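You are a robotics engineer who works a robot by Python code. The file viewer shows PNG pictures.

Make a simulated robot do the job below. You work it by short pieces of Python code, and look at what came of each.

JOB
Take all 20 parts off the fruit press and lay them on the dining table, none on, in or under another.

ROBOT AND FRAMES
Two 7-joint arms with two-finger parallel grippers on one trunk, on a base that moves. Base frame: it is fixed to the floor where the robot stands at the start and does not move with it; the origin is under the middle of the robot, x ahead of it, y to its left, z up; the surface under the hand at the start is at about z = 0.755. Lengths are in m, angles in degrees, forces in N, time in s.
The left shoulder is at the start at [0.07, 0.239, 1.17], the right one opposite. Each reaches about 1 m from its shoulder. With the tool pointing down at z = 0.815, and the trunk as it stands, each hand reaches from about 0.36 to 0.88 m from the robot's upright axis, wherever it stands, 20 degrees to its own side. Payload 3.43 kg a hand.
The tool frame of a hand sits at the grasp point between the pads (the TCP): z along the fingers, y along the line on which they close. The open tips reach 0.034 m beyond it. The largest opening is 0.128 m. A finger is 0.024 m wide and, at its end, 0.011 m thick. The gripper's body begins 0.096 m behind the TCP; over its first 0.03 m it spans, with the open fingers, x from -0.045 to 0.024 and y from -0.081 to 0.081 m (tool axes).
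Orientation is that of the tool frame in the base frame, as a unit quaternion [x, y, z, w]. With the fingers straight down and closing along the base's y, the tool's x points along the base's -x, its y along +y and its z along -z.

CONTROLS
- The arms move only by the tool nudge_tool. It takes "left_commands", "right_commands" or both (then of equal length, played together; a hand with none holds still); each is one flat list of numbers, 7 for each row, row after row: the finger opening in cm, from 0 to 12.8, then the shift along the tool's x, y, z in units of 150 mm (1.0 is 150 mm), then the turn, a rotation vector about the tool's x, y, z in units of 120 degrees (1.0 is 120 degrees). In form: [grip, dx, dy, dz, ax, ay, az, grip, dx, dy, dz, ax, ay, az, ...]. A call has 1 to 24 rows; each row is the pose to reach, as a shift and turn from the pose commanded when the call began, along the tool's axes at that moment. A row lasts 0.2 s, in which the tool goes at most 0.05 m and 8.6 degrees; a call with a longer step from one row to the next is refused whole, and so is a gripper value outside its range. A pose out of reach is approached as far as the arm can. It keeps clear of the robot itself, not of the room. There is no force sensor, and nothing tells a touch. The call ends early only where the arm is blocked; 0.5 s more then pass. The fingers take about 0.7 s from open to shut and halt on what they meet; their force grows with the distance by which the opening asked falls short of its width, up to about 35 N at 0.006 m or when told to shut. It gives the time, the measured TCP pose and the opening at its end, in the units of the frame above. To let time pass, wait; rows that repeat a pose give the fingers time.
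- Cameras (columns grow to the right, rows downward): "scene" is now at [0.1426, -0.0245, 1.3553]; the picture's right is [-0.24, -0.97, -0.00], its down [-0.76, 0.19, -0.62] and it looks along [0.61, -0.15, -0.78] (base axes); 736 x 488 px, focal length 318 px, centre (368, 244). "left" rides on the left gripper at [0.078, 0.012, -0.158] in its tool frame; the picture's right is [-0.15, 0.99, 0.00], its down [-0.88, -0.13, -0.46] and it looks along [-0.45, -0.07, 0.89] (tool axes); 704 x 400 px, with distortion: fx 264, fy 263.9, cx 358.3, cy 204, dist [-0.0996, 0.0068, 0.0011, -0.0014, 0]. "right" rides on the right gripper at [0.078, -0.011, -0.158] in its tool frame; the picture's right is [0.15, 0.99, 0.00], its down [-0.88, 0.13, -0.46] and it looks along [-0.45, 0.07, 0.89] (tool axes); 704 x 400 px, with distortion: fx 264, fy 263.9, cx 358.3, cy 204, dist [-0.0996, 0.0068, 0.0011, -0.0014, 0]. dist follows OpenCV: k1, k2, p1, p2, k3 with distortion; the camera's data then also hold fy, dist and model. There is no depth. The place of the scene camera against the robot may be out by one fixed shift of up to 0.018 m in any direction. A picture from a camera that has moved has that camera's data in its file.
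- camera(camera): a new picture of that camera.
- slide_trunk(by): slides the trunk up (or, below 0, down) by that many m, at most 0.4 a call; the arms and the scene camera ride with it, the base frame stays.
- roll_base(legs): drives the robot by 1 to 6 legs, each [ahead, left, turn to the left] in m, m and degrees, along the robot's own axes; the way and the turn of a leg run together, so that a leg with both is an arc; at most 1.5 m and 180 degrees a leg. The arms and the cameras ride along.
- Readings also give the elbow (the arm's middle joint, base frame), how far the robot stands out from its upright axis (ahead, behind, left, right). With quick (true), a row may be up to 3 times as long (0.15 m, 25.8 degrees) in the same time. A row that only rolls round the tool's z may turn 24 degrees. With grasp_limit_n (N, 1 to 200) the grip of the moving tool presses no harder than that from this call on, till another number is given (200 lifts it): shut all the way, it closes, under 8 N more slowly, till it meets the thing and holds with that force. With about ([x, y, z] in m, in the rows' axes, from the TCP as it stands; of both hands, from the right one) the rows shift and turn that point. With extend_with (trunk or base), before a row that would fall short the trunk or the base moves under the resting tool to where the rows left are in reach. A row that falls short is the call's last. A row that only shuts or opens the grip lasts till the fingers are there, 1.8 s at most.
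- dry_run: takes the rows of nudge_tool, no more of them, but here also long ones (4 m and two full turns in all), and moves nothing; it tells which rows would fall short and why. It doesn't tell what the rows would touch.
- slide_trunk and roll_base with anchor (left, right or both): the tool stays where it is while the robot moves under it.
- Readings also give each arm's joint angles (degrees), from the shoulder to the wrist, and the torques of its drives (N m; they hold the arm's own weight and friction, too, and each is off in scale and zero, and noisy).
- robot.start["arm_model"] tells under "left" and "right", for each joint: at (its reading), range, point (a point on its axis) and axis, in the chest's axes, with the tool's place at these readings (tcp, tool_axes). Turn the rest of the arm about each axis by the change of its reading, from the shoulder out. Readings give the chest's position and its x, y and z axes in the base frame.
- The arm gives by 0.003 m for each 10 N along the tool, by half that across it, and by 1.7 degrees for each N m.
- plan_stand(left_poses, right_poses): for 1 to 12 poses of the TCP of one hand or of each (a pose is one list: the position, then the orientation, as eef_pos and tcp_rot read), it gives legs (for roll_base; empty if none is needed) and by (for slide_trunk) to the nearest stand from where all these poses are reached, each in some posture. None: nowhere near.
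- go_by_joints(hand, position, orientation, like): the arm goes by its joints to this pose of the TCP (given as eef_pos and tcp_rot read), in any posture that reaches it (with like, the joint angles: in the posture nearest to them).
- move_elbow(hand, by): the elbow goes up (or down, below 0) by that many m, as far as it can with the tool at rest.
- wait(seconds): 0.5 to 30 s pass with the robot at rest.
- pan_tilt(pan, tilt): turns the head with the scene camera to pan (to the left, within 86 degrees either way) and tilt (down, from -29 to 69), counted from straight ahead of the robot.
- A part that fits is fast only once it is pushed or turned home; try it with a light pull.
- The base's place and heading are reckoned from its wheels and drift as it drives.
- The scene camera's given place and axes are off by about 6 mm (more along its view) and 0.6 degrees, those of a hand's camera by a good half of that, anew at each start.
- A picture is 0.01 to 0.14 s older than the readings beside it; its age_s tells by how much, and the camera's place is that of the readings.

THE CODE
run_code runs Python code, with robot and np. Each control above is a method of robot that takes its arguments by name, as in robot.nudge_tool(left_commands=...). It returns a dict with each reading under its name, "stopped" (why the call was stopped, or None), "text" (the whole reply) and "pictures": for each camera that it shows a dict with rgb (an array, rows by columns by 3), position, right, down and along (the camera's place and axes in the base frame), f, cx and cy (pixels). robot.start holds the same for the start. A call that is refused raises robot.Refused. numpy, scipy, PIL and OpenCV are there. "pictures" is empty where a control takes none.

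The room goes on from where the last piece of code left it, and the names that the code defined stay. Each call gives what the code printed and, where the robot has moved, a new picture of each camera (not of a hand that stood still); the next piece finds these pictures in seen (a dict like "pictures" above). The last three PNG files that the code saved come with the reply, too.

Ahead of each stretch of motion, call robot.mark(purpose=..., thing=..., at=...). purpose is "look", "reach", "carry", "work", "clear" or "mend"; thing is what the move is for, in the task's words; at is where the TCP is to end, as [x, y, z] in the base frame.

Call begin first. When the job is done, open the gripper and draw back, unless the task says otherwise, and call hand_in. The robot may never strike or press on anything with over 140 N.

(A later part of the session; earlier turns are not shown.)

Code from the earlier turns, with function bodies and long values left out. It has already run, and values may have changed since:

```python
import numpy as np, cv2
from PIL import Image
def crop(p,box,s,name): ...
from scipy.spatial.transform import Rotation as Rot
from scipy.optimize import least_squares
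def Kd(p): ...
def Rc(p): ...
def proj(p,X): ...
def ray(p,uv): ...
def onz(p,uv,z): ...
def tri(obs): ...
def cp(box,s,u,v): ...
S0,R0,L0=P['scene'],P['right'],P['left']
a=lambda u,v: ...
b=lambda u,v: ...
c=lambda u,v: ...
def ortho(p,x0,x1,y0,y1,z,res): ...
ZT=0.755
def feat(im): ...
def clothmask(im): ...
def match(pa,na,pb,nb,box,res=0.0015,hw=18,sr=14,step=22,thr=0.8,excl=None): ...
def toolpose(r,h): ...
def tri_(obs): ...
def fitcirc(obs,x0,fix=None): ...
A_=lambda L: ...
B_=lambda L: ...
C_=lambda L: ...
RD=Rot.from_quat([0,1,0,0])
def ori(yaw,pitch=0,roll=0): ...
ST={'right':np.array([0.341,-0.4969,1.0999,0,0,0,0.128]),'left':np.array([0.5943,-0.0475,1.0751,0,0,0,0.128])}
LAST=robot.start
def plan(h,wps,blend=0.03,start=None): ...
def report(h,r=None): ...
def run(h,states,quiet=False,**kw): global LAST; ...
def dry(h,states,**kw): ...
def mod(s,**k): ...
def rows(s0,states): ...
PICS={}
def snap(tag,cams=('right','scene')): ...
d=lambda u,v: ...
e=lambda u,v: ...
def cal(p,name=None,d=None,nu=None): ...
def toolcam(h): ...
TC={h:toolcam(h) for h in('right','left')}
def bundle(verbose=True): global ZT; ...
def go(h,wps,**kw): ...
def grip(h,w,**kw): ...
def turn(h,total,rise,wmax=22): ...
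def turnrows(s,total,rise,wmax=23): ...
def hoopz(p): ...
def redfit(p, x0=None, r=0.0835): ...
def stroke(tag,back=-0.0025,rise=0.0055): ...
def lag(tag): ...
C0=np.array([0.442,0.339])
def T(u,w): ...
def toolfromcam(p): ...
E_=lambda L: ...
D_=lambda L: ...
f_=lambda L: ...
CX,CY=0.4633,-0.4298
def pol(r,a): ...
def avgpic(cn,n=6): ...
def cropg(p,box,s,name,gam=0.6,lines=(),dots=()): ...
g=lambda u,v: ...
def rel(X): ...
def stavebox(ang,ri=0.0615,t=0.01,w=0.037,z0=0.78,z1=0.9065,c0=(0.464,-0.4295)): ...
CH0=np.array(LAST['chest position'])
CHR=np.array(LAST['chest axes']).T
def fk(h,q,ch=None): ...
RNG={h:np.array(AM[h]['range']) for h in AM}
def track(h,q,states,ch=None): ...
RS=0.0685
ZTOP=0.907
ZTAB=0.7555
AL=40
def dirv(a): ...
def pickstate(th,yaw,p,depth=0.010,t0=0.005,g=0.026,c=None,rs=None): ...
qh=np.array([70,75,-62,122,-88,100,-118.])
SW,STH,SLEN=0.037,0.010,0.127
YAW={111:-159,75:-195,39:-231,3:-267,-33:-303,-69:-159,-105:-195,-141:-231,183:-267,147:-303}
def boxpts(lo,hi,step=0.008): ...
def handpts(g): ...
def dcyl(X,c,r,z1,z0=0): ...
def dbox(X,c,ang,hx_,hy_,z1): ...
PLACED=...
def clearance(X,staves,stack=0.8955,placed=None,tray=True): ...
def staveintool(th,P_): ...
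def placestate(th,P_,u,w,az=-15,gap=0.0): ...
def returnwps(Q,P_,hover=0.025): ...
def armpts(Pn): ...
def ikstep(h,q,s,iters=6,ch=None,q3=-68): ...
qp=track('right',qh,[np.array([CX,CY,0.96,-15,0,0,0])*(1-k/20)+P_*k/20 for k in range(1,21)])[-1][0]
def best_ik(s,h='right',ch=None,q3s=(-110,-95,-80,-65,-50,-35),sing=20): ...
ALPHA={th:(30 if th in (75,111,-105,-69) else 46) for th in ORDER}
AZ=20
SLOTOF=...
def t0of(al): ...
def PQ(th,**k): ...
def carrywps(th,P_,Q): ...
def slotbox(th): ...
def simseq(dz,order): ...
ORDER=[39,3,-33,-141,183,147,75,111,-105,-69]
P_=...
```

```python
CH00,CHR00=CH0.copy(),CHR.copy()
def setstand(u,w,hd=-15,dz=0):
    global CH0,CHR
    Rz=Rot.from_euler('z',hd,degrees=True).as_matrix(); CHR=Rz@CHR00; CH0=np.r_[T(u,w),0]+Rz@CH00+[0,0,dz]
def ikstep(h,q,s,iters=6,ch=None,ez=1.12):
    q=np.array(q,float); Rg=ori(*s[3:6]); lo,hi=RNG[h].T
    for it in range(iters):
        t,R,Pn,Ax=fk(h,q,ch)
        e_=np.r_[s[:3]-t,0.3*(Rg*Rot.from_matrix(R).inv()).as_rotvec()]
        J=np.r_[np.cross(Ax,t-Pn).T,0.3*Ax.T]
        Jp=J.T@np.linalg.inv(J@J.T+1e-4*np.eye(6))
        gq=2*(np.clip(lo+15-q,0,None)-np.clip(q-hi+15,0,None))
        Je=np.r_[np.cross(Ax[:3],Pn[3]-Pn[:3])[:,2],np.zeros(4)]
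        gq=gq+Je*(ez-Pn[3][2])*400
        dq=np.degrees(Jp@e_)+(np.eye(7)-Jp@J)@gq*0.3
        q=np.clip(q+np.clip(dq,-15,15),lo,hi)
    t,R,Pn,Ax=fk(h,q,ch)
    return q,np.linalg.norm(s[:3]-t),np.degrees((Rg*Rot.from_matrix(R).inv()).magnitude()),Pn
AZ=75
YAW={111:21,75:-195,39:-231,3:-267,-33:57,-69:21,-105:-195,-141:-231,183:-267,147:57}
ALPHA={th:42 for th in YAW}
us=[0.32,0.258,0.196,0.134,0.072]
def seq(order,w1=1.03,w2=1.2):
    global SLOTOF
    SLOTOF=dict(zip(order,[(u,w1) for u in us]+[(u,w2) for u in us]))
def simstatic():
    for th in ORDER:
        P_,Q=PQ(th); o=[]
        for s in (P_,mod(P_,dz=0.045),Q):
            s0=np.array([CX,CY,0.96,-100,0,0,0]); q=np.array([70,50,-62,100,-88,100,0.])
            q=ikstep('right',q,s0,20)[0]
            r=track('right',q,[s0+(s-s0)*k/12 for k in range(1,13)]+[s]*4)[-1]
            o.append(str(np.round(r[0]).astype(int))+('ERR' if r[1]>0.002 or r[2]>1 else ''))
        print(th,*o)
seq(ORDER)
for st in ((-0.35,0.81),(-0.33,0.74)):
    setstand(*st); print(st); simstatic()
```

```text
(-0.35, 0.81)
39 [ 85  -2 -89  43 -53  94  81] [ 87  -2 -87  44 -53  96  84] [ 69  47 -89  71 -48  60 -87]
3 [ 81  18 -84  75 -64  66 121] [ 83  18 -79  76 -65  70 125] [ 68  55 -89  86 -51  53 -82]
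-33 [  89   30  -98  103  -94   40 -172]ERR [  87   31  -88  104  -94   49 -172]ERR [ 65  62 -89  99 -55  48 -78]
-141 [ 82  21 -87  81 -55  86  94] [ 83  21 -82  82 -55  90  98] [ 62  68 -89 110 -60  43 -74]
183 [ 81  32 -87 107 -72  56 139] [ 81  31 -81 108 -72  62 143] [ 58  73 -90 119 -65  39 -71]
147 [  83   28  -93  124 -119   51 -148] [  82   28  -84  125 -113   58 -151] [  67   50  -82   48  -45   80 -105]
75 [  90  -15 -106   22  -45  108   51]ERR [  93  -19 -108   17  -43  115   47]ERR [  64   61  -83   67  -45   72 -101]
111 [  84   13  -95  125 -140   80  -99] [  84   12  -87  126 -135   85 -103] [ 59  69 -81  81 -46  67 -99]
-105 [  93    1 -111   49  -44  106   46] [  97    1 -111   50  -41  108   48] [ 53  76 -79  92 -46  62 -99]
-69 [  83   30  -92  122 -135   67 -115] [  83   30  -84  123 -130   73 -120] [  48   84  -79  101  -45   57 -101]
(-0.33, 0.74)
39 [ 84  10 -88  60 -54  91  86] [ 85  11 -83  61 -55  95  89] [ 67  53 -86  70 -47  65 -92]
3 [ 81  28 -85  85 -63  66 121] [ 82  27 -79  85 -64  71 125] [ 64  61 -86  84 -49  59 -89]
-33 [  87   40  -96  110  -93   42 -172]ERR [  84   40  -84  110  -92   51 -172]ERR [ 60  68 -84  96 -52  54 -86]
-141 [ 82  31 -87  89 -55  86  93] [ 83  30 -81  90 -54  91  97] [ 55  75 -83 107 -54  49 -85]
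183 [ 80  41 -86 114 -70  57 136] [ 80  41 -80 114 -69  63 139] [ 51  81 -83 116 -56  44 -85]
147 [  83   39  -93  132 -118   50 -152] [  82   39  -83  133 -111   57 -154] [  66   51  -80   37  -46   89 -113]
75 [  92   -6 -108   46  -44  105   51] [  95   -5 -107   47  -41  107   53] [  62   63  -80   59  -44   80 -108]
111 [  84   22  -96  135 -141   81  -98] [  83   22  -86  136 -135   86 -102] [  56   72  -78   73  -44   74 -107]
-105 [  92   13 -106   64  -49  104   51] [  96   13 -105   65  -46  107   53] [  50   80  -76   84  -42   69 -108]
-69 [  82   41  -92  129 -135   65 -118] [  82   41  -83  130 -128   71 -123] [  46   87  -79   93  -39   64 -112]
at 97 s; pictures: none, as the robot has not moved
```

```python
def ori(yaw,pitch=0,roll=0):
    return Rot.from_euler('z',yaw,degrees=True)*RD*Rot.from_euler('y',pitch,degrees=True)*Rot.from_euler('z',roll,degrees=True)
ST['right'][3:6]=[-195,0,-180]   # same pose, other numbering
PAZ={39:129,3:93,-33:57,183:93,147:57,-141:129,111:21,75:165,-69:21,-105:165}
ORDER=[39,3,-33,183,147,-141,111,75,-69,-105]
ROLL={th:(-180 if i%2==0 else 0) for i,th in enumerate(ORDER)}
DH=0.0 # heading correction of the world model
def pickstate(th,al=42,depth=0.010,t0=0.005,g=0.027,rs=None):
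    yaw=PAZ[th]-360+DH; R=ori(yaw,-al,ROLL[th]); z=R.apply([0,0,1]); hz=dirv(yaw); a_=np.radians(al)
    tip=np.array([CX,CY,0])+dirv(th+DH)*(rs or RS)-hz*(t0-0.012*np.cos(a_))+[0,0,ZTOP-depth+0.012*np.sin(a_)]
    return np.r_[tip-0.034*z,yaw,-al,ROLL[th],g]
def staveintool(th,P_):
    B=boxpts([-STH/2,-SW/2,ZTOP-SLEN],[STH/2,SW/2,ZTOP])
    W=np.array([CX,CY,0])+dirv(th+DH)*RS+B[:,:1]*dirv(th+DH)+B[:,1:2]*dirv(th+DH+90)+B[:,2:]*[0,0,1]
    return ori(*P_[3:6]).inv().apply(W-P_[:3])
def placestate(th,P_,u,w,gap=0.0):
    B=staveintool(th,P_); o=[AZ-360+DH,-(90+P_[4]),-180-P_[5]]
    W=ori(*o).apply(B); hz=dirv(AZ+DH)
    xy=T(u,w)-hz[:2]*(W@hz).min()
    return np.r_[xy,ZTAB+gap-W[:,2].min(),o,0]
def PQ(th,**k):
    P_=pickstate(th,**k); return P_,placestate(th,P_,*SLOTOF[th])
def clearance(X,staves,stack=0.8955,placed=None,tray=True):
    c0=np.array([CX,CY,0]); o={'spindle':dcyl(X,c0,0.008,0.952).min(),'table':X[:,2].min()-ZTAB}
    if stack: o['stack']=dcyl(X,c0,0.057,stack).min()
    if tray: o['tray']=dcyl(X,c0,0.105,0.798).min()
    for th in staves: o['st%d'%th]=dbox(X,c0+dirv(th+DH)*RS,th+DH,STH/2,SW/2,ZTOP).min()
    for i,p in enumerate(PLACED if placed is None else placed):
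        o['pl%d'%i]=(dcyl(X,*p[1:]) if p[0]=='cyl' else dbox(X,*p[1:])).min()
    k=min(o,key=o.get); return round(o[k]*1000),k
def slotbox(th): return ('box',T(*SLOTOF[th])+dirv(AZ+DH)[:2]*SLEN/2,AZ+DH,SLEN/2,0.005,ZTAB+SW)
def carrywps(th,P_,Q,h2=0.13,o2=0.02,f2=0.15,h3=1.05,f3=0.65):
    P_=mod(P_,g=0); out=dirv(th+DH)
    def mix(fx,fr,z):
        s=P_+fx*(Q-P_); s[3:6]=P_[3:6]+fr*(Q[3:6]-P_[3:6]); s[2]=z; return s
    w1=mod(P_,dz=0.04)
    w1b=mod(P_,dz=0.04+0.45*(h2-0.04)); w1b[:2]+=out[:2]*o2*0.6
    w2=mix(0,f2,P_[2]+h2); w2[:2]+=out[:2]*o2
    return [(w1,0.013),(w1b,0.03),(w2,0.04),(mix(0.5,f3,h3),0.045),(mix(0.95,0.97,Q[2]+0.10),0.045),(mod(Q,dz=0.05),0.035),(mod(Q,dz=0.009),0.025),(Q,0.006)]
def returnwps(Q,P_,hover=0.03,h=1.01):
    Q=mod(Q,g=0.027); z=ori(*Q[3:6]).apply([0,0,1])
    w1=Q.copy(); w1[:3]-=z*0.015; w1[2]+=0.035
    w2=Q+0.25*(P_-Q); w2[2]=0.96
    w3=Q+0.6*(P_-Q); w3[2]=h; w3[3:6]=Q[3:6]+0.7*(P_[3:6]-Q[3:6])
    return [(w1,0.025),(w2,0.045),(w3,0.045),(mod(P_,z=h-0.005),0.045),(mod(P_,dz=hover),0.025)]
import itertools
def bestcarry(th,P_,Q,rem,placed):
    B=np.r_[staveintool(th,P_),handpts(0.01)]; best=None
    for h2,o2,f2,h3 in itertools.product((0.09,0.13,0.17),(0.025,0.05),(0.08,0.2),(0.98,1.03,1.07)):
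        W=carrywps(th,P_,Q,h2,o2,f2,h3); pts_=np.array([w[0] for w in W[1:5]])
        pb=np.concatenate([np.linspace(pts_[i],pts_[i+1],9)[1:] for i in range(3)])
        c_=min(clearance(ori(*x[3:6]).apply(B)+x[:3],rem,placed=placed) for x in pb)
        L_=np.linalg.norm(np.diff(np.array([w[0][:3] for w in W]),axis=0),axis=1).sum()
        sc=min(c_[0],18)*0.05-L_+0.2*f2
        if best is None or sc>best[0]: best=(sc,(h2,o2,f2,h3),c_)
    return best[1],best[2]
seq(ORDER); setstand(-0.33,0.75)
CARRY={}
rem=list(ORDER); placed=list(PLACED); s=None
q=ikstep('right',np.array([70,50,-62,100,-88,100,0.]),np.array([CX,CY,0.96,-280,0,-180,0]),20)[0]
for th in ORDER:
    P_,Q=PQ(th)
    pa=plan('right',returnwps(s,P_),start=s) if s is not None else np.linspace([CX,CY,1.0,-280,0,-180,0.027],mod(P_,dz=0.05),10)
    ca=min(clearance(ori(*x[3:6]).apply(handpts(x[6]))+x[:3],rem,placed=placed) for x in pa[3:])
    rem.remove(th); CARRY[th],cb=bestcarry(th,P_,Q,rem,placed)
    pb=plan('right',carrywps(th,P_,Q,*CARRY[th]),start=mod(P_,g=0))
    ta=track('right',q,np.r_[pa,[P_]]); tb=track('right',ta[-1][0],pb); q=tb[-1][0]
    cq=clearance(ori(*Q[3:6]).apply(handpts(0.028))+Q[:3],rem,placed=placed)
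    qs=np.array([o[0] for o in ta+tb]); mar=np.minimum(qs-RNG['right'][:,0],RNG['right'][:,1]-qs).min(0)
    print(th,len(pa),len(pb),CARRY[th],'clr',ca,cb,cq,'err',round(max(o[1] for o in ta+tb)*1000,1),'margin',np.round(mar),'j6min',round(qs[:,5].min()))
    placed.append(slotbox(th)); s=Q
```

```text
39 10 38 (0.17, 0.05, 0.2, 1.07) clr (2, 'spindle') (17, 'st3') (4, 'table') err 0.0 margin [80. 26. 58. 44. 74. 12. 76.] j6min 63
3 14 30 (0.09, 0.05, 0.2, 0.98) clr (20, 'st3') (26, 'st-33') (4, 'table') err 0.0 margin [81. 45. 55. 47. 97. 40. 48.] j6min 60
-33 13 32 (0.17, 0.05, 0.08, 1.03) clr (20, 'st-33') (21, 'spindle') (4, 'table') err 0.0 margin [81. 59. 60. 32. 68. 48. 69.] j6min 48
183 13 32 (0.17, 0.05, 0.08, 1.03) clr (20, 'st183') (24, 'st-141') (4, 'table') err 0.0 margin [83. 63. 60. 21. 92. 41. 28.] j6min 52
147 14 30 (0.09, 0.05, 0.2, 0.98) clr (20, 'st147') (30, 'st111') (4, 'table') err 0.0 margin [86. 58. 61.  5. 47. 52. 67.] j6min 43
-141 14 29 (0.17, 0.05, 0.08, 0.98) clr (20, 'st-141') (23, 'st-105') (4, 'table') err 0.0 margin [ 84.  52.  62.  22. 104.  16.  57.] j6min 44
111 19 28 (0.09, 0.05, 0.2, 1.03) clr (20, 'st111') (26, 'stack') (4, 'table') err 0.0 margin [85. 39. 55.  6. 22. 24. 63.] j6min 49
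75 19 28 (0.13, 0.025, 0.2, 1.07) clr (20, 'st75') (18, 'spindle') (4, 'table') err 0.0 margin [ 71.  14.  39.  40. 110.   3.  69.] j6min 76
-69 16 29 (0.17, 0.05, 0.08, 0.98) clr (20, 'st-69') (22, 'st-105') (4, 'table') err 0.0 margin [83. 62. 62. 12. 29. 38. 70.] j6min 53
-105 18 26 (0.09, 0.05, 0.08, 0.98) clr (20, 'st-105') (29, 'stack') (4, 'table') err 0.0 margin [ 72.  34.  42.  38. 111.   4.  62.] j6min 63
at 97 s; pictures: none, as the robot has not moved
```

```python
P_,Q=PQ(39); s=mod(ST['right'],g=0.044)
H=mod(P_,dz=0.075)
w2=s+0.45*(H-s); w2[2]=0.985
W=[(mod(s,z=0.85),0.03),(w2,0.045),(H,0.04)]
pa=plan('right',W,start=s)
print(min(clearance(ori(*x[3:6]).apply(handpts(x[6]))+x[:3],ORDER,placed=PLACED[:3]) for x in pa[2:]))
r=dry('right',pa); assert 'every row' in r['text']
robot.mark(purpose='clear',thing='red hoop',at=[float(s[0]),float(s[1]),0.85])
grip('right',0.044,quiet=True)
robot.mark(purpose='reach',thing='stave',at=P_[:3].tolist())
run('right',pa)
PLACED_OK=True
pre=snap('prebase',('right','scene','left'))
tgt=T(-0.33,0.75)-np.array(LAST['robot x, y, heading'][:2]); an=np.radians(-15.1)
v=Rot.from_euler('z',-an/2-np.radians(0.1)).as_matrix()[:2,:2]@tgt/np.sinc(an/2/np.pi); print(v)
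crop(pre['right'],(230,60,490,300),4,'a.png')
```

```text
(41, 'spindle')
every row is in reach
right t 100.4 cmd [   0.5284   -0.4013    1.0053 -231.      -42.     -180.        0.027 ] err mm [ 0.  -0.8  0.2] deg [ 0.12 -0.01  0.09] w 0.0276 
   q [86.8, 62.5, -82.2, 82.4, -51.0, 106.3, -101.6] tq [20.04, 1.13, 10.25, 0.83, 0.79, 0.56, -0.05] stop None
[-0.0373 -0.3013]
at 100 s; pictures: scene, right, a.png
```

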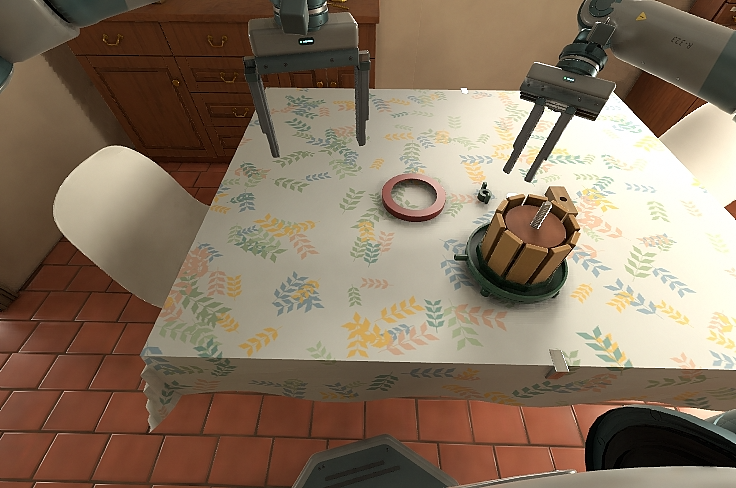

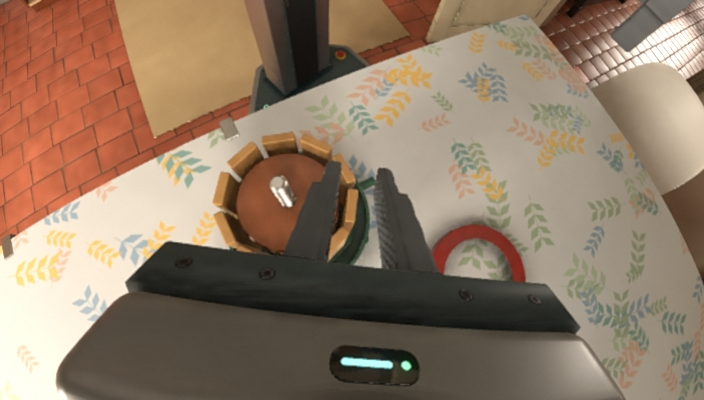

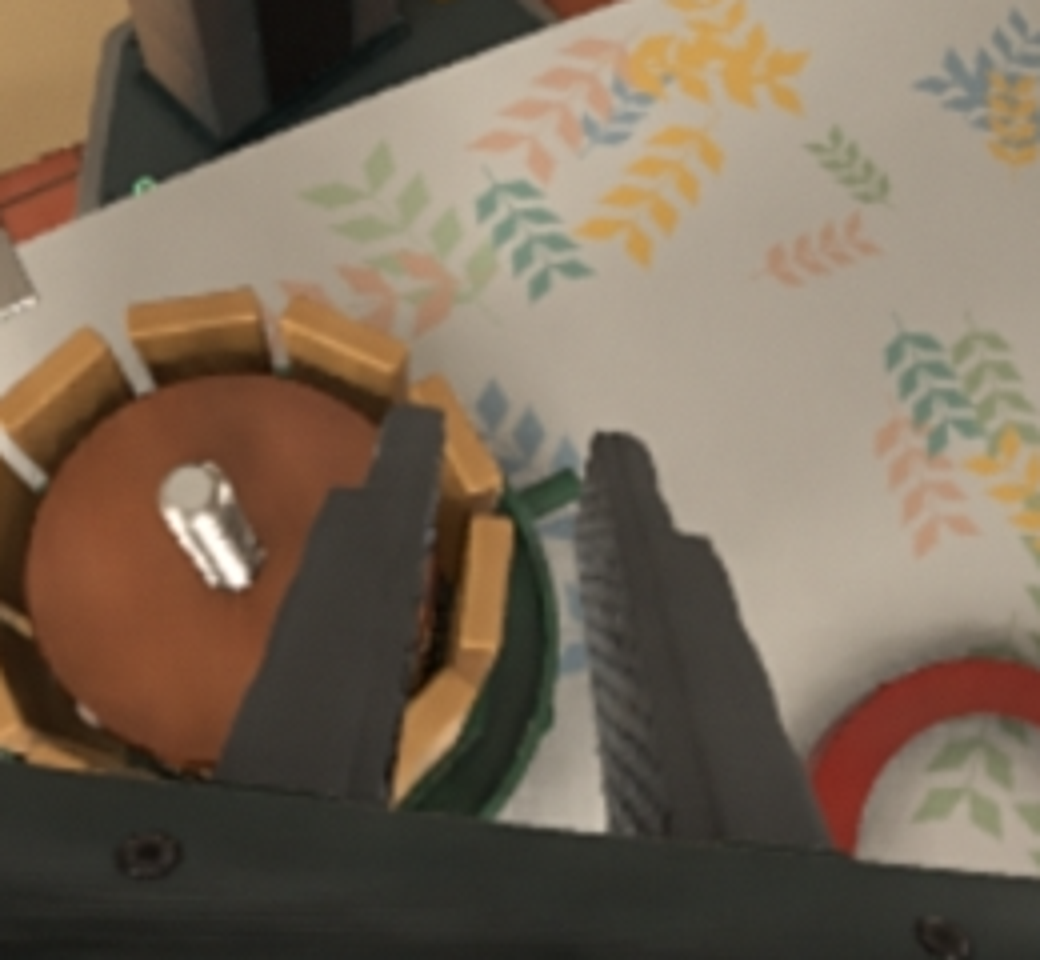

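```python
robot.mark(purpose='reach',thing='staves: stand square in front of the press',at=ST['right'][:3].tolist())
r=robot.roll_base(legs=[[float(v[0]),float(v[1]),-15.1]],anchor='both'); LAST=r
print(r['text']); report('right'); report('left')
post=snap('postbase',('right','scene','left'))
```

```text
time_s: 107.2
left_eef_pos: [0.594, -0.0469, 1.0736]
left_tcp_rot: [0.001, 1.0, -0.002, 0.001]
left_width: 0.128
left_joint angles: [102.0, 59.9, -84.9, 98.1, -81.8, 104.2, -125.4]
left_joint torques: [19.89, -0.56, 9.74, 0.2, 0.02, -0.08, 0.1]
left_elbow: [0.3733, 0.2015, 1.2221]
right_eef_pos: [0.5264, -0.4004, 1.0064]
right_tcp_rot: [0.405, 0.841, 0.154, -0.324]
right_width: 0.0276
right_joint angles: [88.0, 9.6, -83.2, 60.7, -52.9, 95.6, -89.3]
right_joint torques: [30.31, -0.54, 9.98, 1.15, 0.75, 0.28, -0.13]
right_elbow: [0.327, -0.6915, 1.1576]
trunk travel left (down, up): [-0.652, 0.288]
robot x, y, heading: [-0.0774, -0.2903, -15.3]
stands out: [0.808, 0.299, 0.672, 0.355]
chest position: [-0.0716, -0.2923, 1.1705]
chest axes: [[0.9649, -0.2626, -0.0047], [0.2626, 0.9649, -0.0017], [0.005, 0.0004, 1.0]]
head pan, tilt: [-13.8, 51.2]
right t 107.2 cmd [   0.5284   -0.4013    1.0053 -231.      -42.     -180.        0.027 ] err mm [-2.   0.9  1.1] deg [-0.09  0.18 -0.35] w 0.0276 
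   q [88.0, 9.6, -83.2, 60.7, -52.9, 95.6, -89.3] tq [30.31, -0.54, 9.98, 1.15, 0.75, 0.28, -0.13] stop None
left t 107.2 cmd [ 0.5943 -0.0475  1.0751  0.      0.      0.      0.128 ] err mm [-0.3  0.6 -1.5] deg [-0.23 -0.11 -0.11] w 0.128 
   q [102.0, 59.9, -84.9, 98.1, -81.8, 104.2, -125.4] tq [19.89, -0.56, 9.74, 0.2, 0.02, -0.08, 0.1] stop None
at 107 s; pictures: scene
```

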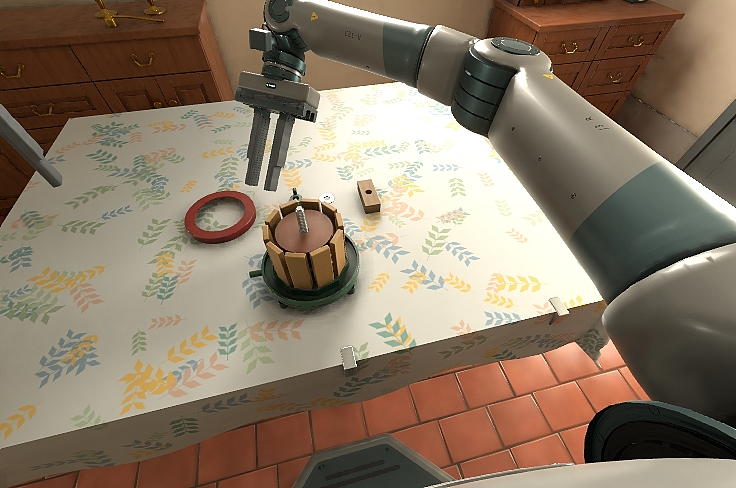

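```python
def rigid(pa,pb,box_=(0.1,1.0,-1.05,0.3)):
    m=match(pa,pa['name'],pb,pb['name'],box_); o=m[4]
    A=onz(cal(pa),o[:,0],ZT)[:,:2]; B=onz(cal(pb),o[:,1],ZT)[:,:2]
    c_=np.array([CX,CY])
    def res(x):
        R=np.array([[np.cos(x[2]),-np.sin(x[2])],[np.sin(x[2]),np.cos(x[2])]])
        return (((A-c_)@R.T*(1+x[3])+c_+x[:2])-B).ravel()
    s=least_squares(res,np.zeros(4),loss='soft_l1',f_scale=0.0005)
    return np.r_[s.x[:2]*1000,np.degrees(s.x[2]),s.x[3]*100],len(o),np.median(np.abs(s.fun))*1000
S0['name']='scene';L0['name']='left';R0['name']='right'
for k in ('right','left','scene'): print(k,rigid(pre[k],post[k]))
for k in ('right','left','scene'): print('S0->',k,rigid(S0,pre[k]),rigid(S0,post[k]))
```

```text
right (array([ 2.7318,  0.3174, -0.0654, -0.1383]), 188, np.float64(0.17965442597578027))
left (array([-2.4228, -2.2863, -0.0981,  0.2436]), 152, np.float64(0.19488018231553217))
scene (array([ 0.3777, -3.0926, -0.0158, -0.2081]), 256, np.float64(0.1280345042163067))
S0-> right (array([-3.1928, -0.3975, -0.0515, -0.0372]), 183, np.float64(0.12762760300696896)) (array([-0.3984, -0.1583, -0.1027, -0.1716]), 182, np.float64(0.11777992484705846))
S0-> left (array([ 0.3207,  0.0361, -0.0192, -0.1149]), 166, np.float64(0.16834729801104564)) (array([-2.1054, -2.1907, -0.1122,  0.1167]), 167, np.float64(0.24535753845167374))
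S0-> scene (array([ 0.087 , -0.1396, -0.005 ,  0.0138]), 320, np.float64(0.06150624408823857)) (array([ 0.3976, -3.2311, -0.0235, -0.1927]), 286, np.float64(0.12624303874297915))
at 107 s; pictures: none, as the robot has not moved
```

```python
CX,CY=0.4633,-0.4318; C0=C0+[-0.0005,-0.002]
RS=0.0685
def cmdcam(p,h=None):
    h=h or p['name']; tc=cal(TC[h]); R=ori(*ST[h][3:6]).as_matrix(); q=dict(p)
    q['position']=ST[h][:3]+R@tc['position']; q['right'],q['down'],q['along']=Rc(tc)@R.T; return q
def draw(q,box,s,name,lines=(),gam=0.8):
    im=Image.fromarray(q['rgb']).crop(box); im=im.resize((im.width*s,im.height*s),Image.BICUBIC)
    im=(255*(np.array(im)/255.)**gam).astype(np.uint8).copy()
    for L in lines:
        uv=(proj(q,L)-box[:2]+0.5)*s-0.5
        cv2.polylines(im,[np.round(uv*8).astype(np.int32)],False,(0,255,255),1,cv2.LINE_AA,3)
    Image.fromarray(im).save(name)
def stavelines(ths): return sum([stavebox(th+DH,RS-STH/2,STH,SW,z1=ZTOP-0.002,c0=(CX,CY)) for th in ths],[])
def circ(r,z,c=None):
    c=(CX,CY) if c is None else c; t_=np.linspace(0,2*np.pi,90); return np.c_[c[0]+r*np.cos(t_),c[1]+r*np.sin(t_),np.full(90,z)]
REM=list(ORDER)
P_,Q=PQ(39)
go('right',[(mod(P_,dz=0.025),0.02)])
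o=snap('s39h')
draw(cmdcam(o['right']),(220,110,420,270),5,'a.png',stavelines(REM)+[circ(0.056,0.893),circ(0.0045,0.9493)])
draw(cal(o['scene']),(235,165,375,305),7,'b.png',stavelines(REM))
```

```text
right t 109.1 cmd [   0.5284   -0.4033    0.9553 -231.      -42.     -180.        0.027 ] err mm [-1.8 -1.1  1.2] deg [-0.09  0.18 -0.35] w 0.0276 
   q [84.2, 10.0, -84.2, 60.7, -55.5, 93.4, -91.8] tq [30.22, -0.27, 9.88, 1.81, 0.85, 0.31, -0.13] stop None
at 109 s; pictures: scene, right, a.png, b.png
```

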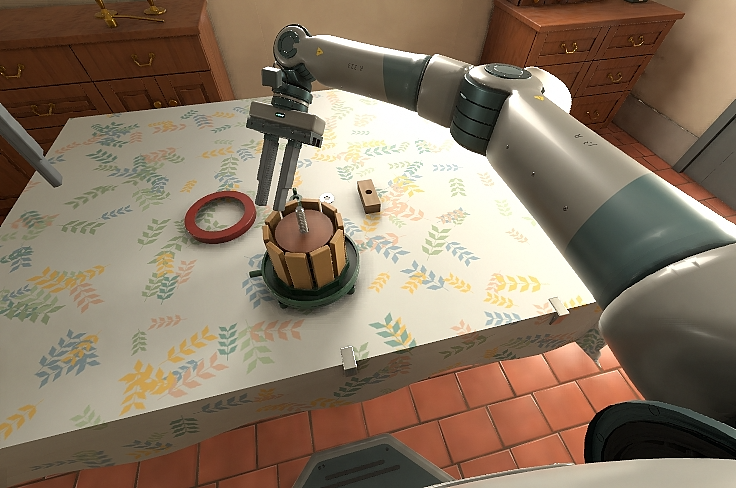

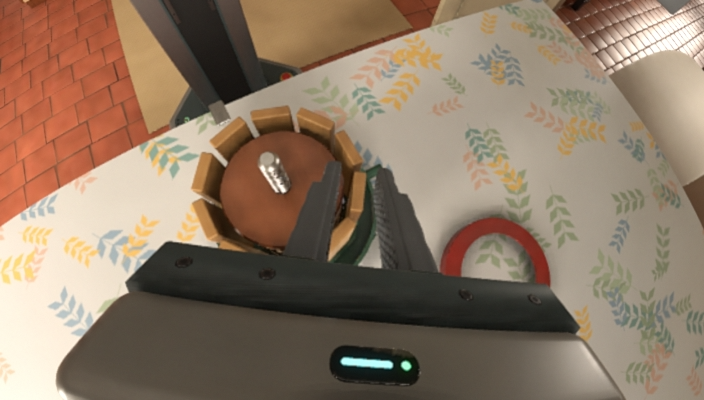

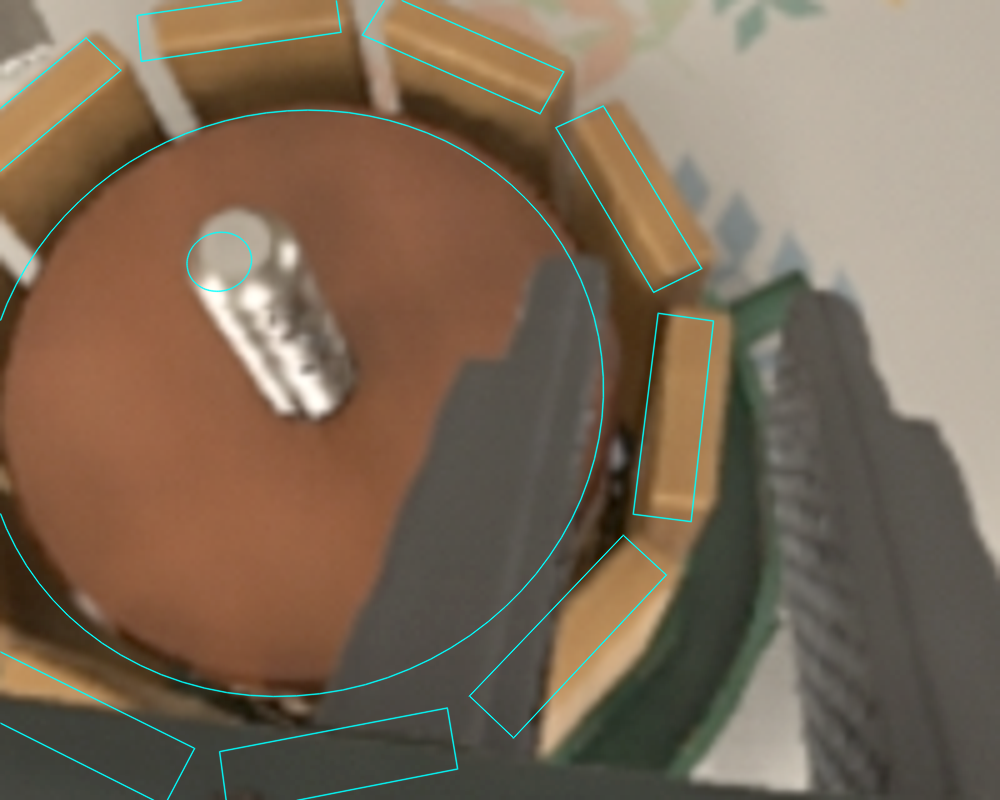

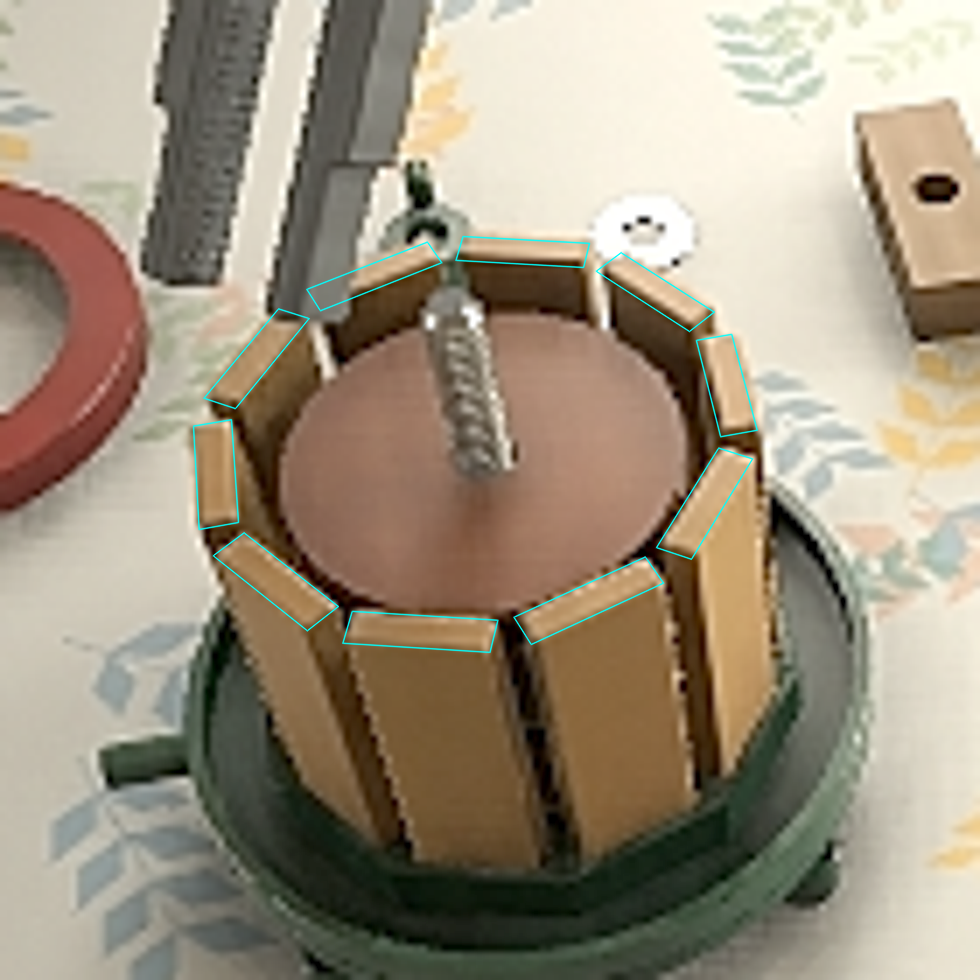

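```python
def camtool(p):
    tc=TC[p['name']]; R=Rc(p).T@Rc(tc); return p['position']-R@tc['position'],Rot.from_matrix(R)
for k,s in (('postbase',H),('s39h',ST['right']),('prebase',H)):
    t,R=camtool(PICS[k]['right']); print(k,(t-s[:3])*1000,(R*ori(*s[3:6]).inv()).as_rotvec(degrees=True))
ACT={h:(ST[h][:3].copy(),ori(*ST[h][3:6])) for h in ST}
ACT['right']=(ST['right'][:3]+[-0.0019,-0.0003,0.0004],Rot.from_rotvec([-0.09,0.15,-0.3],degrees=True)*ori(*ST['right'][3:6]))
def rows(h,states):
    p0,R=ACT[h]; o=[]; prev=np.zeros(3)
    for s in states:
        d_=R.inv().apply(s[:3]-p0)/0.15
        rv=(R.inv()*ori(*s[3:6])).as_rotvec(degrees=True); n=np.linalg.norm(rv)
        if n>1e-6: rv=min([rv/n*(n+360*k) for k in(-2,-1,0,1)],key=lambda v:np.linalg.norm(v-prev))
        prev=rv
        o+=[float(np.clip(s[6]*100,0,12.8))]+[float(x) for x in d_]+[float(x) for x in rv/120]
    return o
def run(h,states,quiet=False,**kw):
    global LAST
    states=np.array(states,float)
    for ch in np.array_split(states,int(np.ceil(len(states)/24))):
        r=robot.nudge_tool(**{h+'_commands':rows(h,ch)},**kw); LAST=r
        ST[h]=ch[-1].copy(); ACT[h]=(ST[h][:3].copy(),ori(*ST[h][3:6]))
        if r['stopped']:
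            print('STOPPED',r['text']); report(h); raise RuntimeError('stopped')
    if not quiet: report(h)
    return r
def dry(h,states,**kw):
    states=np.array(states,float)
    if len(states)>24: states=states[np.unique(np.round(np.linspace(0,len(states)-1,24)).astype(int))]
    r=robot.dry_run(**{h+'_commands':rows(h,states)},**kw); print(r['text']); return r
def cmdcam(p,h=None):
    h=h or p['name']; tc=cal(TC[h]); R=ACT[h][1].as_matrix(); q=dict(p)
    q['position']=ACT[h][0]+R@tc['position']; q['right'],q['down'],q['along']=Rc(tc)@R.T; return q
q=cmdcam(o['right']); k=lambda u,v:cp((220,110),5,u,v)
def cor(th,ro,s): return np.array([CX,CY,ZTOP-0.002])+dirv(th)*(RS+ro*STH/2)+dirv(th+90)*s*SW/2
obs=[(np.array([CX,CY,0.9493]),k(232,237)),(cor(39,1,1),k(733,310)),(cor(39,-1,1),k(671,304)),(cor(39,1,-1),k(714,510)),(cor(39,-1,-1),k(651,503)),(cor(75,1,-1),k(717,256)),(cor(75,1,1),k(620,98)),(cor(111,1,-1),k(580,58)),(cor(147,-1,1),k(158,50)),(cor(183,-1,-1),k(135,62))]
s_=least_squares(lambda x:np.concatenate([proj(q,X+x)[0]-uv for X,uv in obs]),np.zeros(3),x_scale=0.001); print(s_.x*1000,s_.fun)
draw(q,(220,110,420,270),5,'a.png',stavelines(REM)+[circ(0.056,0.893),circ(0.0045,0.9493)])
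```

```text
postbase [ 1.0903  1.1539 -0.025 ] [-0.0662  0.0849 -0.2604]
s39h [-1.3762 -1.5478  1.3727] [-0.0186  0.246  -0.1439]
prebase [-0.2694 -1.0319  0.8297] [0.1454 0.0604 0.0407]
[-0.9408  3.0579  2.4937] [ 1.1021  2.0762 -0.3831 -0.4339  0.8738 -0.718  -0.698  -0.1598  0.2519 -0.1892  0.358  -0.1098 -0.3119 -0.986  -0.3457  0.2017 -0.841   0.1372
 -0.3367 -0.4286]
at 109 s; pictures: a.png
```

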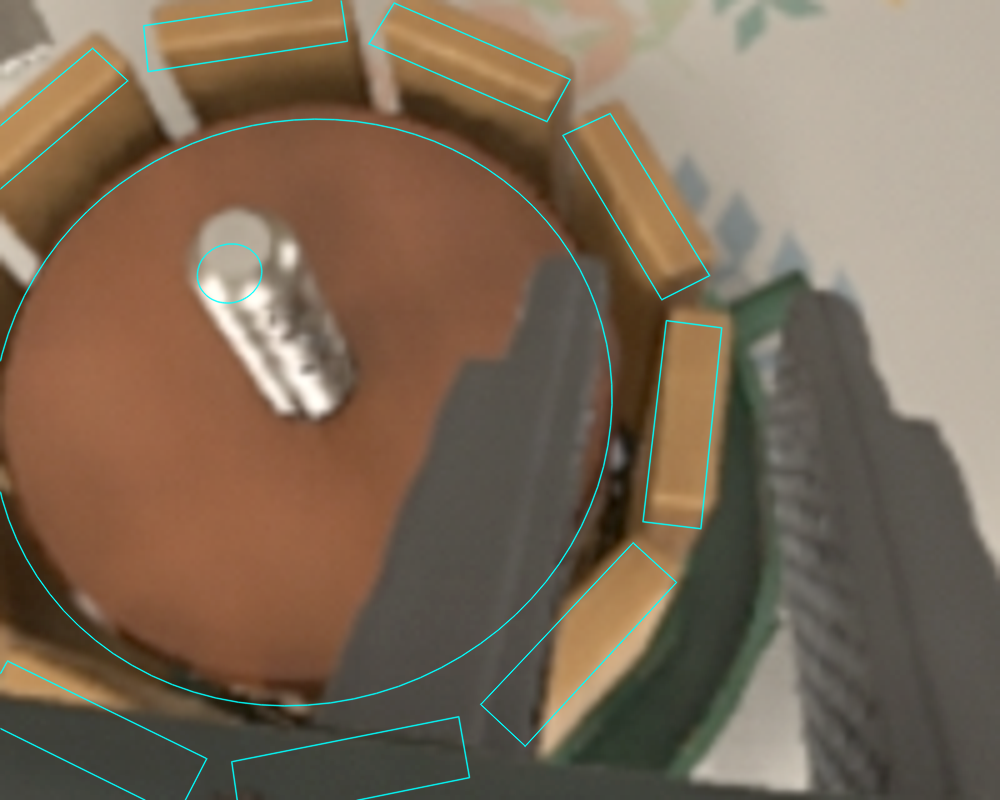

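```python
CX,CY=0.4625,-0.4290
def stavelines(ths): return sum([stavebox(th+DH,RS-STH/2,STH,SW,z1=ZTOP,c0=(CX,CY)) for th in ths],[])
P_,Q=PQ(39)
go('right',[(P_,0.010)])
o=snap('s39a')
draw(cmdcam(o['right']),(270,130,450,260),5,'a.png',stavelines(REM))
grip('right',0,grasp_limit_n=30)
w=LAST['right_width']; assert 0.006<w<0.013
robot.mark(purpose='carry',thing='stave',at=Q[:3].tolist())
go('right',[(mod(P_,dz=0.045,g=0),0.012)])
o=snap('s39b',('right','scene','left'))
draw(cal(o['scene']),(235,145,375,305),6,'b.png')
draw(cal(o['left']),(0,0,200,190),5,'c.png')
```

```text
right t 110.4 cmd [   0.5276   -0.4005    0.9303 -231.      -42.     -180.        0.027 ] err mm [-1.4 -1.4 -0.8] deg [-0.18  0.3  -0.02] w 0.0276 
   q [82.2, 9.4, -84.8, 59.6, -56.7, 92.4, -93.4] tq [29.86, -1.46, 9.41, 1.62, 0.77, 0.17, -0.11] stop None
right t 111.8 cmd [   0.5276   -0.4005    0.9303 -231.      -42.     -180.        0.    ] err mm [-1.2 -1.2 -0.3] deg [0.03 0.04 0.13] w 0.01 
   q [82.3, 9.3, -84.7, 59.5, -56.9, 92.6, -93.8] tq [30.61, -1.0, 9.18, 1.84, 0.92, 0.31, -0.07] stop None
right t 113.2 cmd [   0.5276   -0.4005    0.9753 -231.      -42.     -180.        0.    ] err mm [ 0.1 -1.3 -0.1] deg [-0.03  0.06  0.26] w 0.01 
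   q [85.3, 9.5, -83.1, 60.4, -55.2, 94.8, -91.1] tq [30.8, -0.92, 10.38, 1.57, 0.98, 0.37, -0.09] stop None
at 113 s; pictures: scene, right, a.png, b.png, c.png
```

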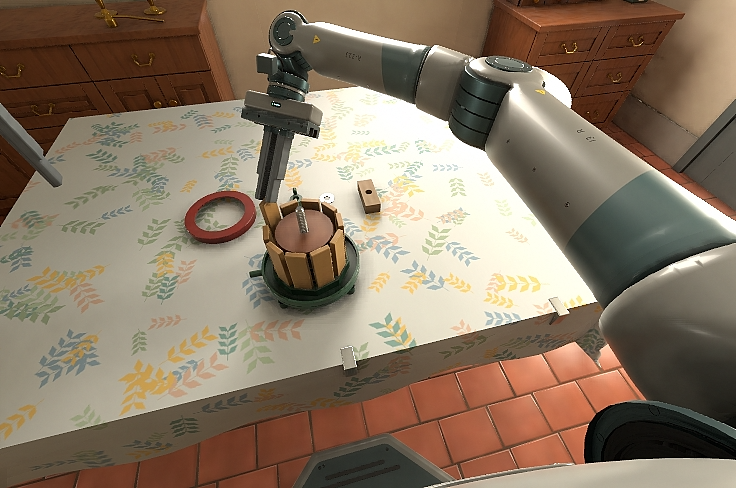

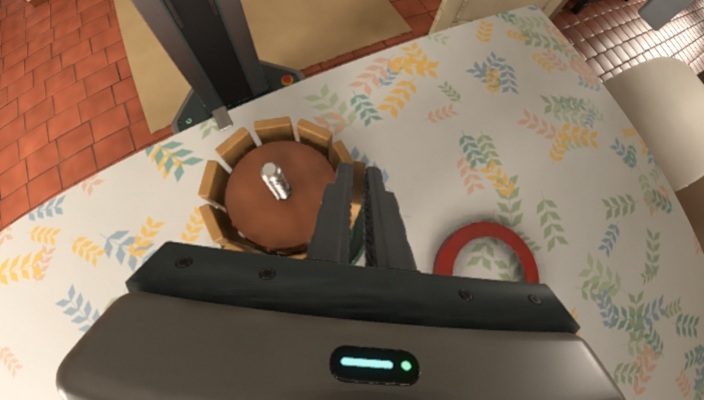

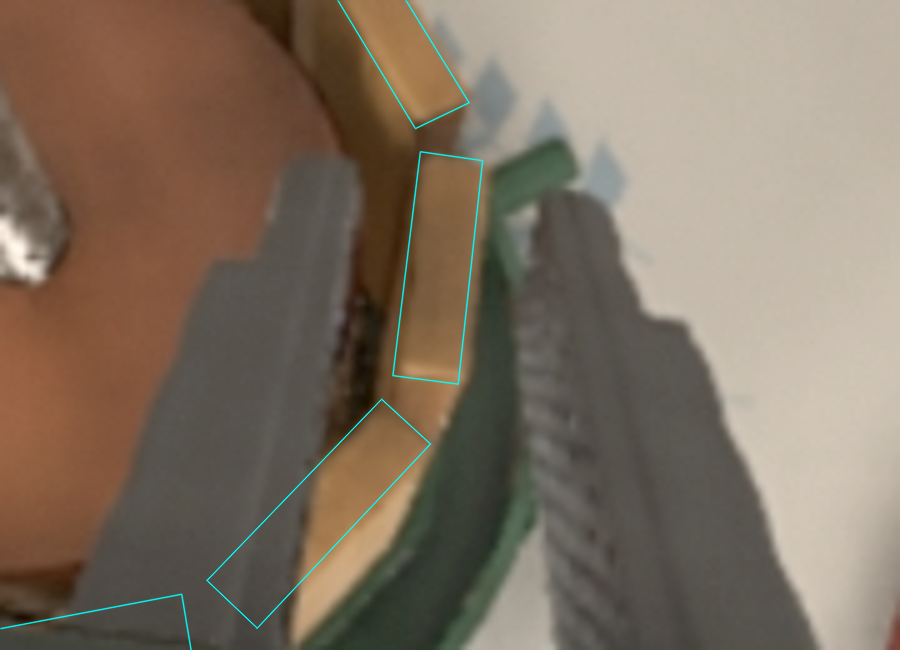

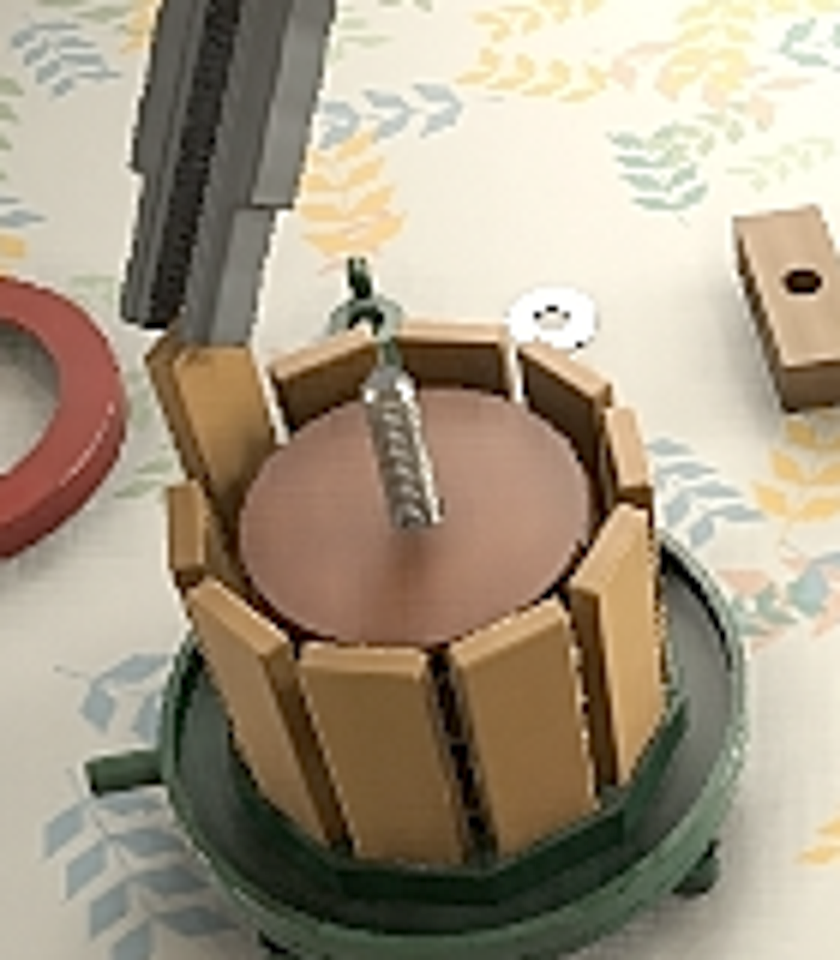

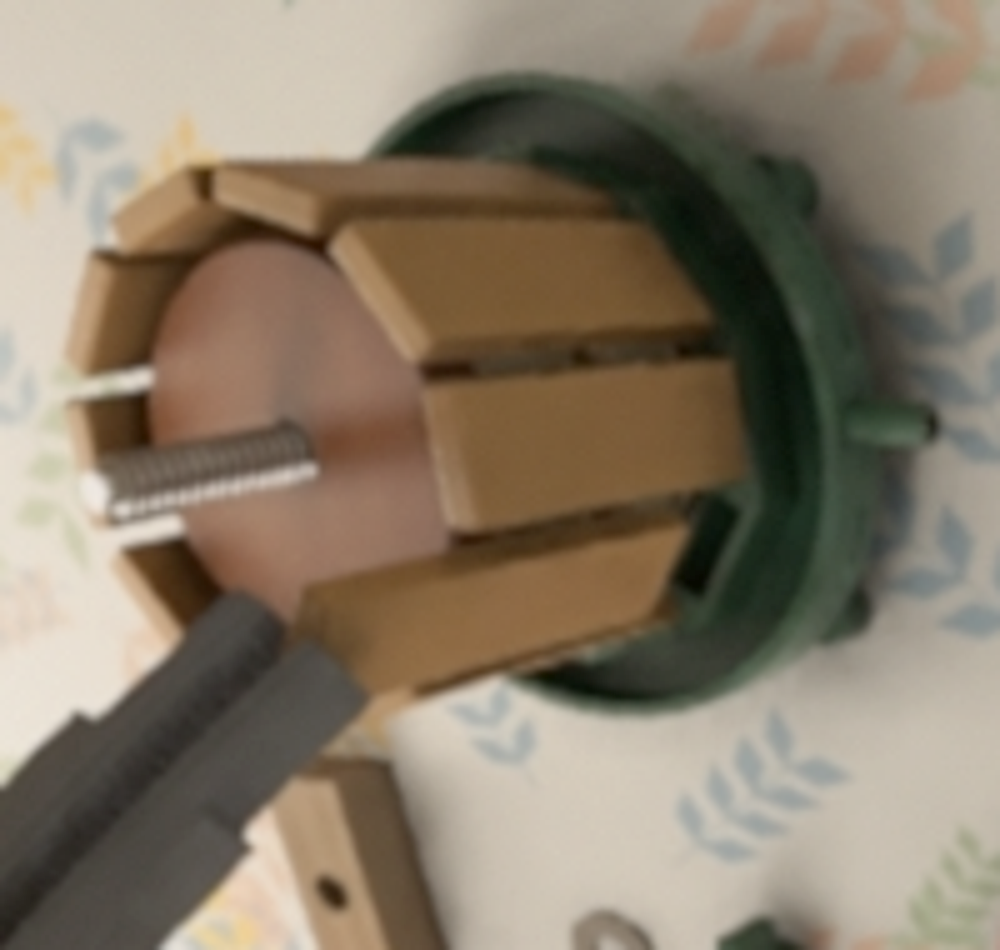

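```python
lc=cal(o['left']); n=dirv(39); p0=np.array([0.4619,-0.4316,0])+n*(RS+0.005)
for uv in (c(688,520),c(668,600),c(310,590)):
    v_=ray(lc,uv)[0]; X=lc['position']+v_*((p0-lc['position'])@n)/(v_@n); print(X,(X-p0)@dirv(129))
W=carrywps(39,P_,Q,*CARRY[39])
pb=plan('right',W[1:-2]+[(mod(Q,dz=0.012),0.02)])
print(len(pb)); r=dry('right',pb); assert 'every row' in r['text']
REM.remove(39)
run('right',pb)
o=snap('s39c')
def heldlines(th,P_,h='right'):
    cs=np.array([[a_,b_,z_] for z_ in (ZTOP,ZTOP-SLEN) for a_,b_ in((-1,-1),(-1,1),(1,1),(1,-1))],float)
    Wd=np.array([CX,CY,0])+dirv(th)*RS+cs[:,:1]*dirv(th)*STH/2+cs[:,1:2]*dirv(th+90)*SW/2+cs[:,2:]*[0,0,1]
    B=ori(*P_[3:6]).inv().apply(Wd-P_[:3]); X=ACT[h][1].apply(B)+ACT[h][0]
    return [X[[0,1,2,3,0]],X[[4,5,6,7,4]]]+[X[[i,i+4]] for i in range(4)]
HL=heldlines(39,P_)
draw(cmdcam(o['right']),(270,130,450,260),5,'a.png',HL)
uv=proj(cal(o['scene']),HL[2]).mean(0).astype(int); bx=(uv[0]-60,uv[1]-50,uv[0]+80,uv[1]+50)
draw(cal(o['scene']),bx,7,'b.png',HL)
```

```text
[ 0.5075 -0.3712  0.8242] 0.018261681248517538
[ 0.5291 -0.3978  0.8157] -0.01599572346914011
[ 0.503  -0.3656  0.9568] 0.02542128859492765
33
every row is in reach
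right t 121.3 cmd [   0.47     -0.7635    0.8048 -285.      -48.        0.        0.    ] err mm [ 0.6 -2.3  0.1] deg [-0.18  0.23  0.15] w 0.01 
   q [87.1, 49.9, -120.9, 70.9, -22.5, 56.5, 75.3] tq [24.5, -0.31, 9.73, -0.69, 0.82, 0.39, -0.02] stop None
at 121 s; pictures: scene, right, a.png, b.png
```

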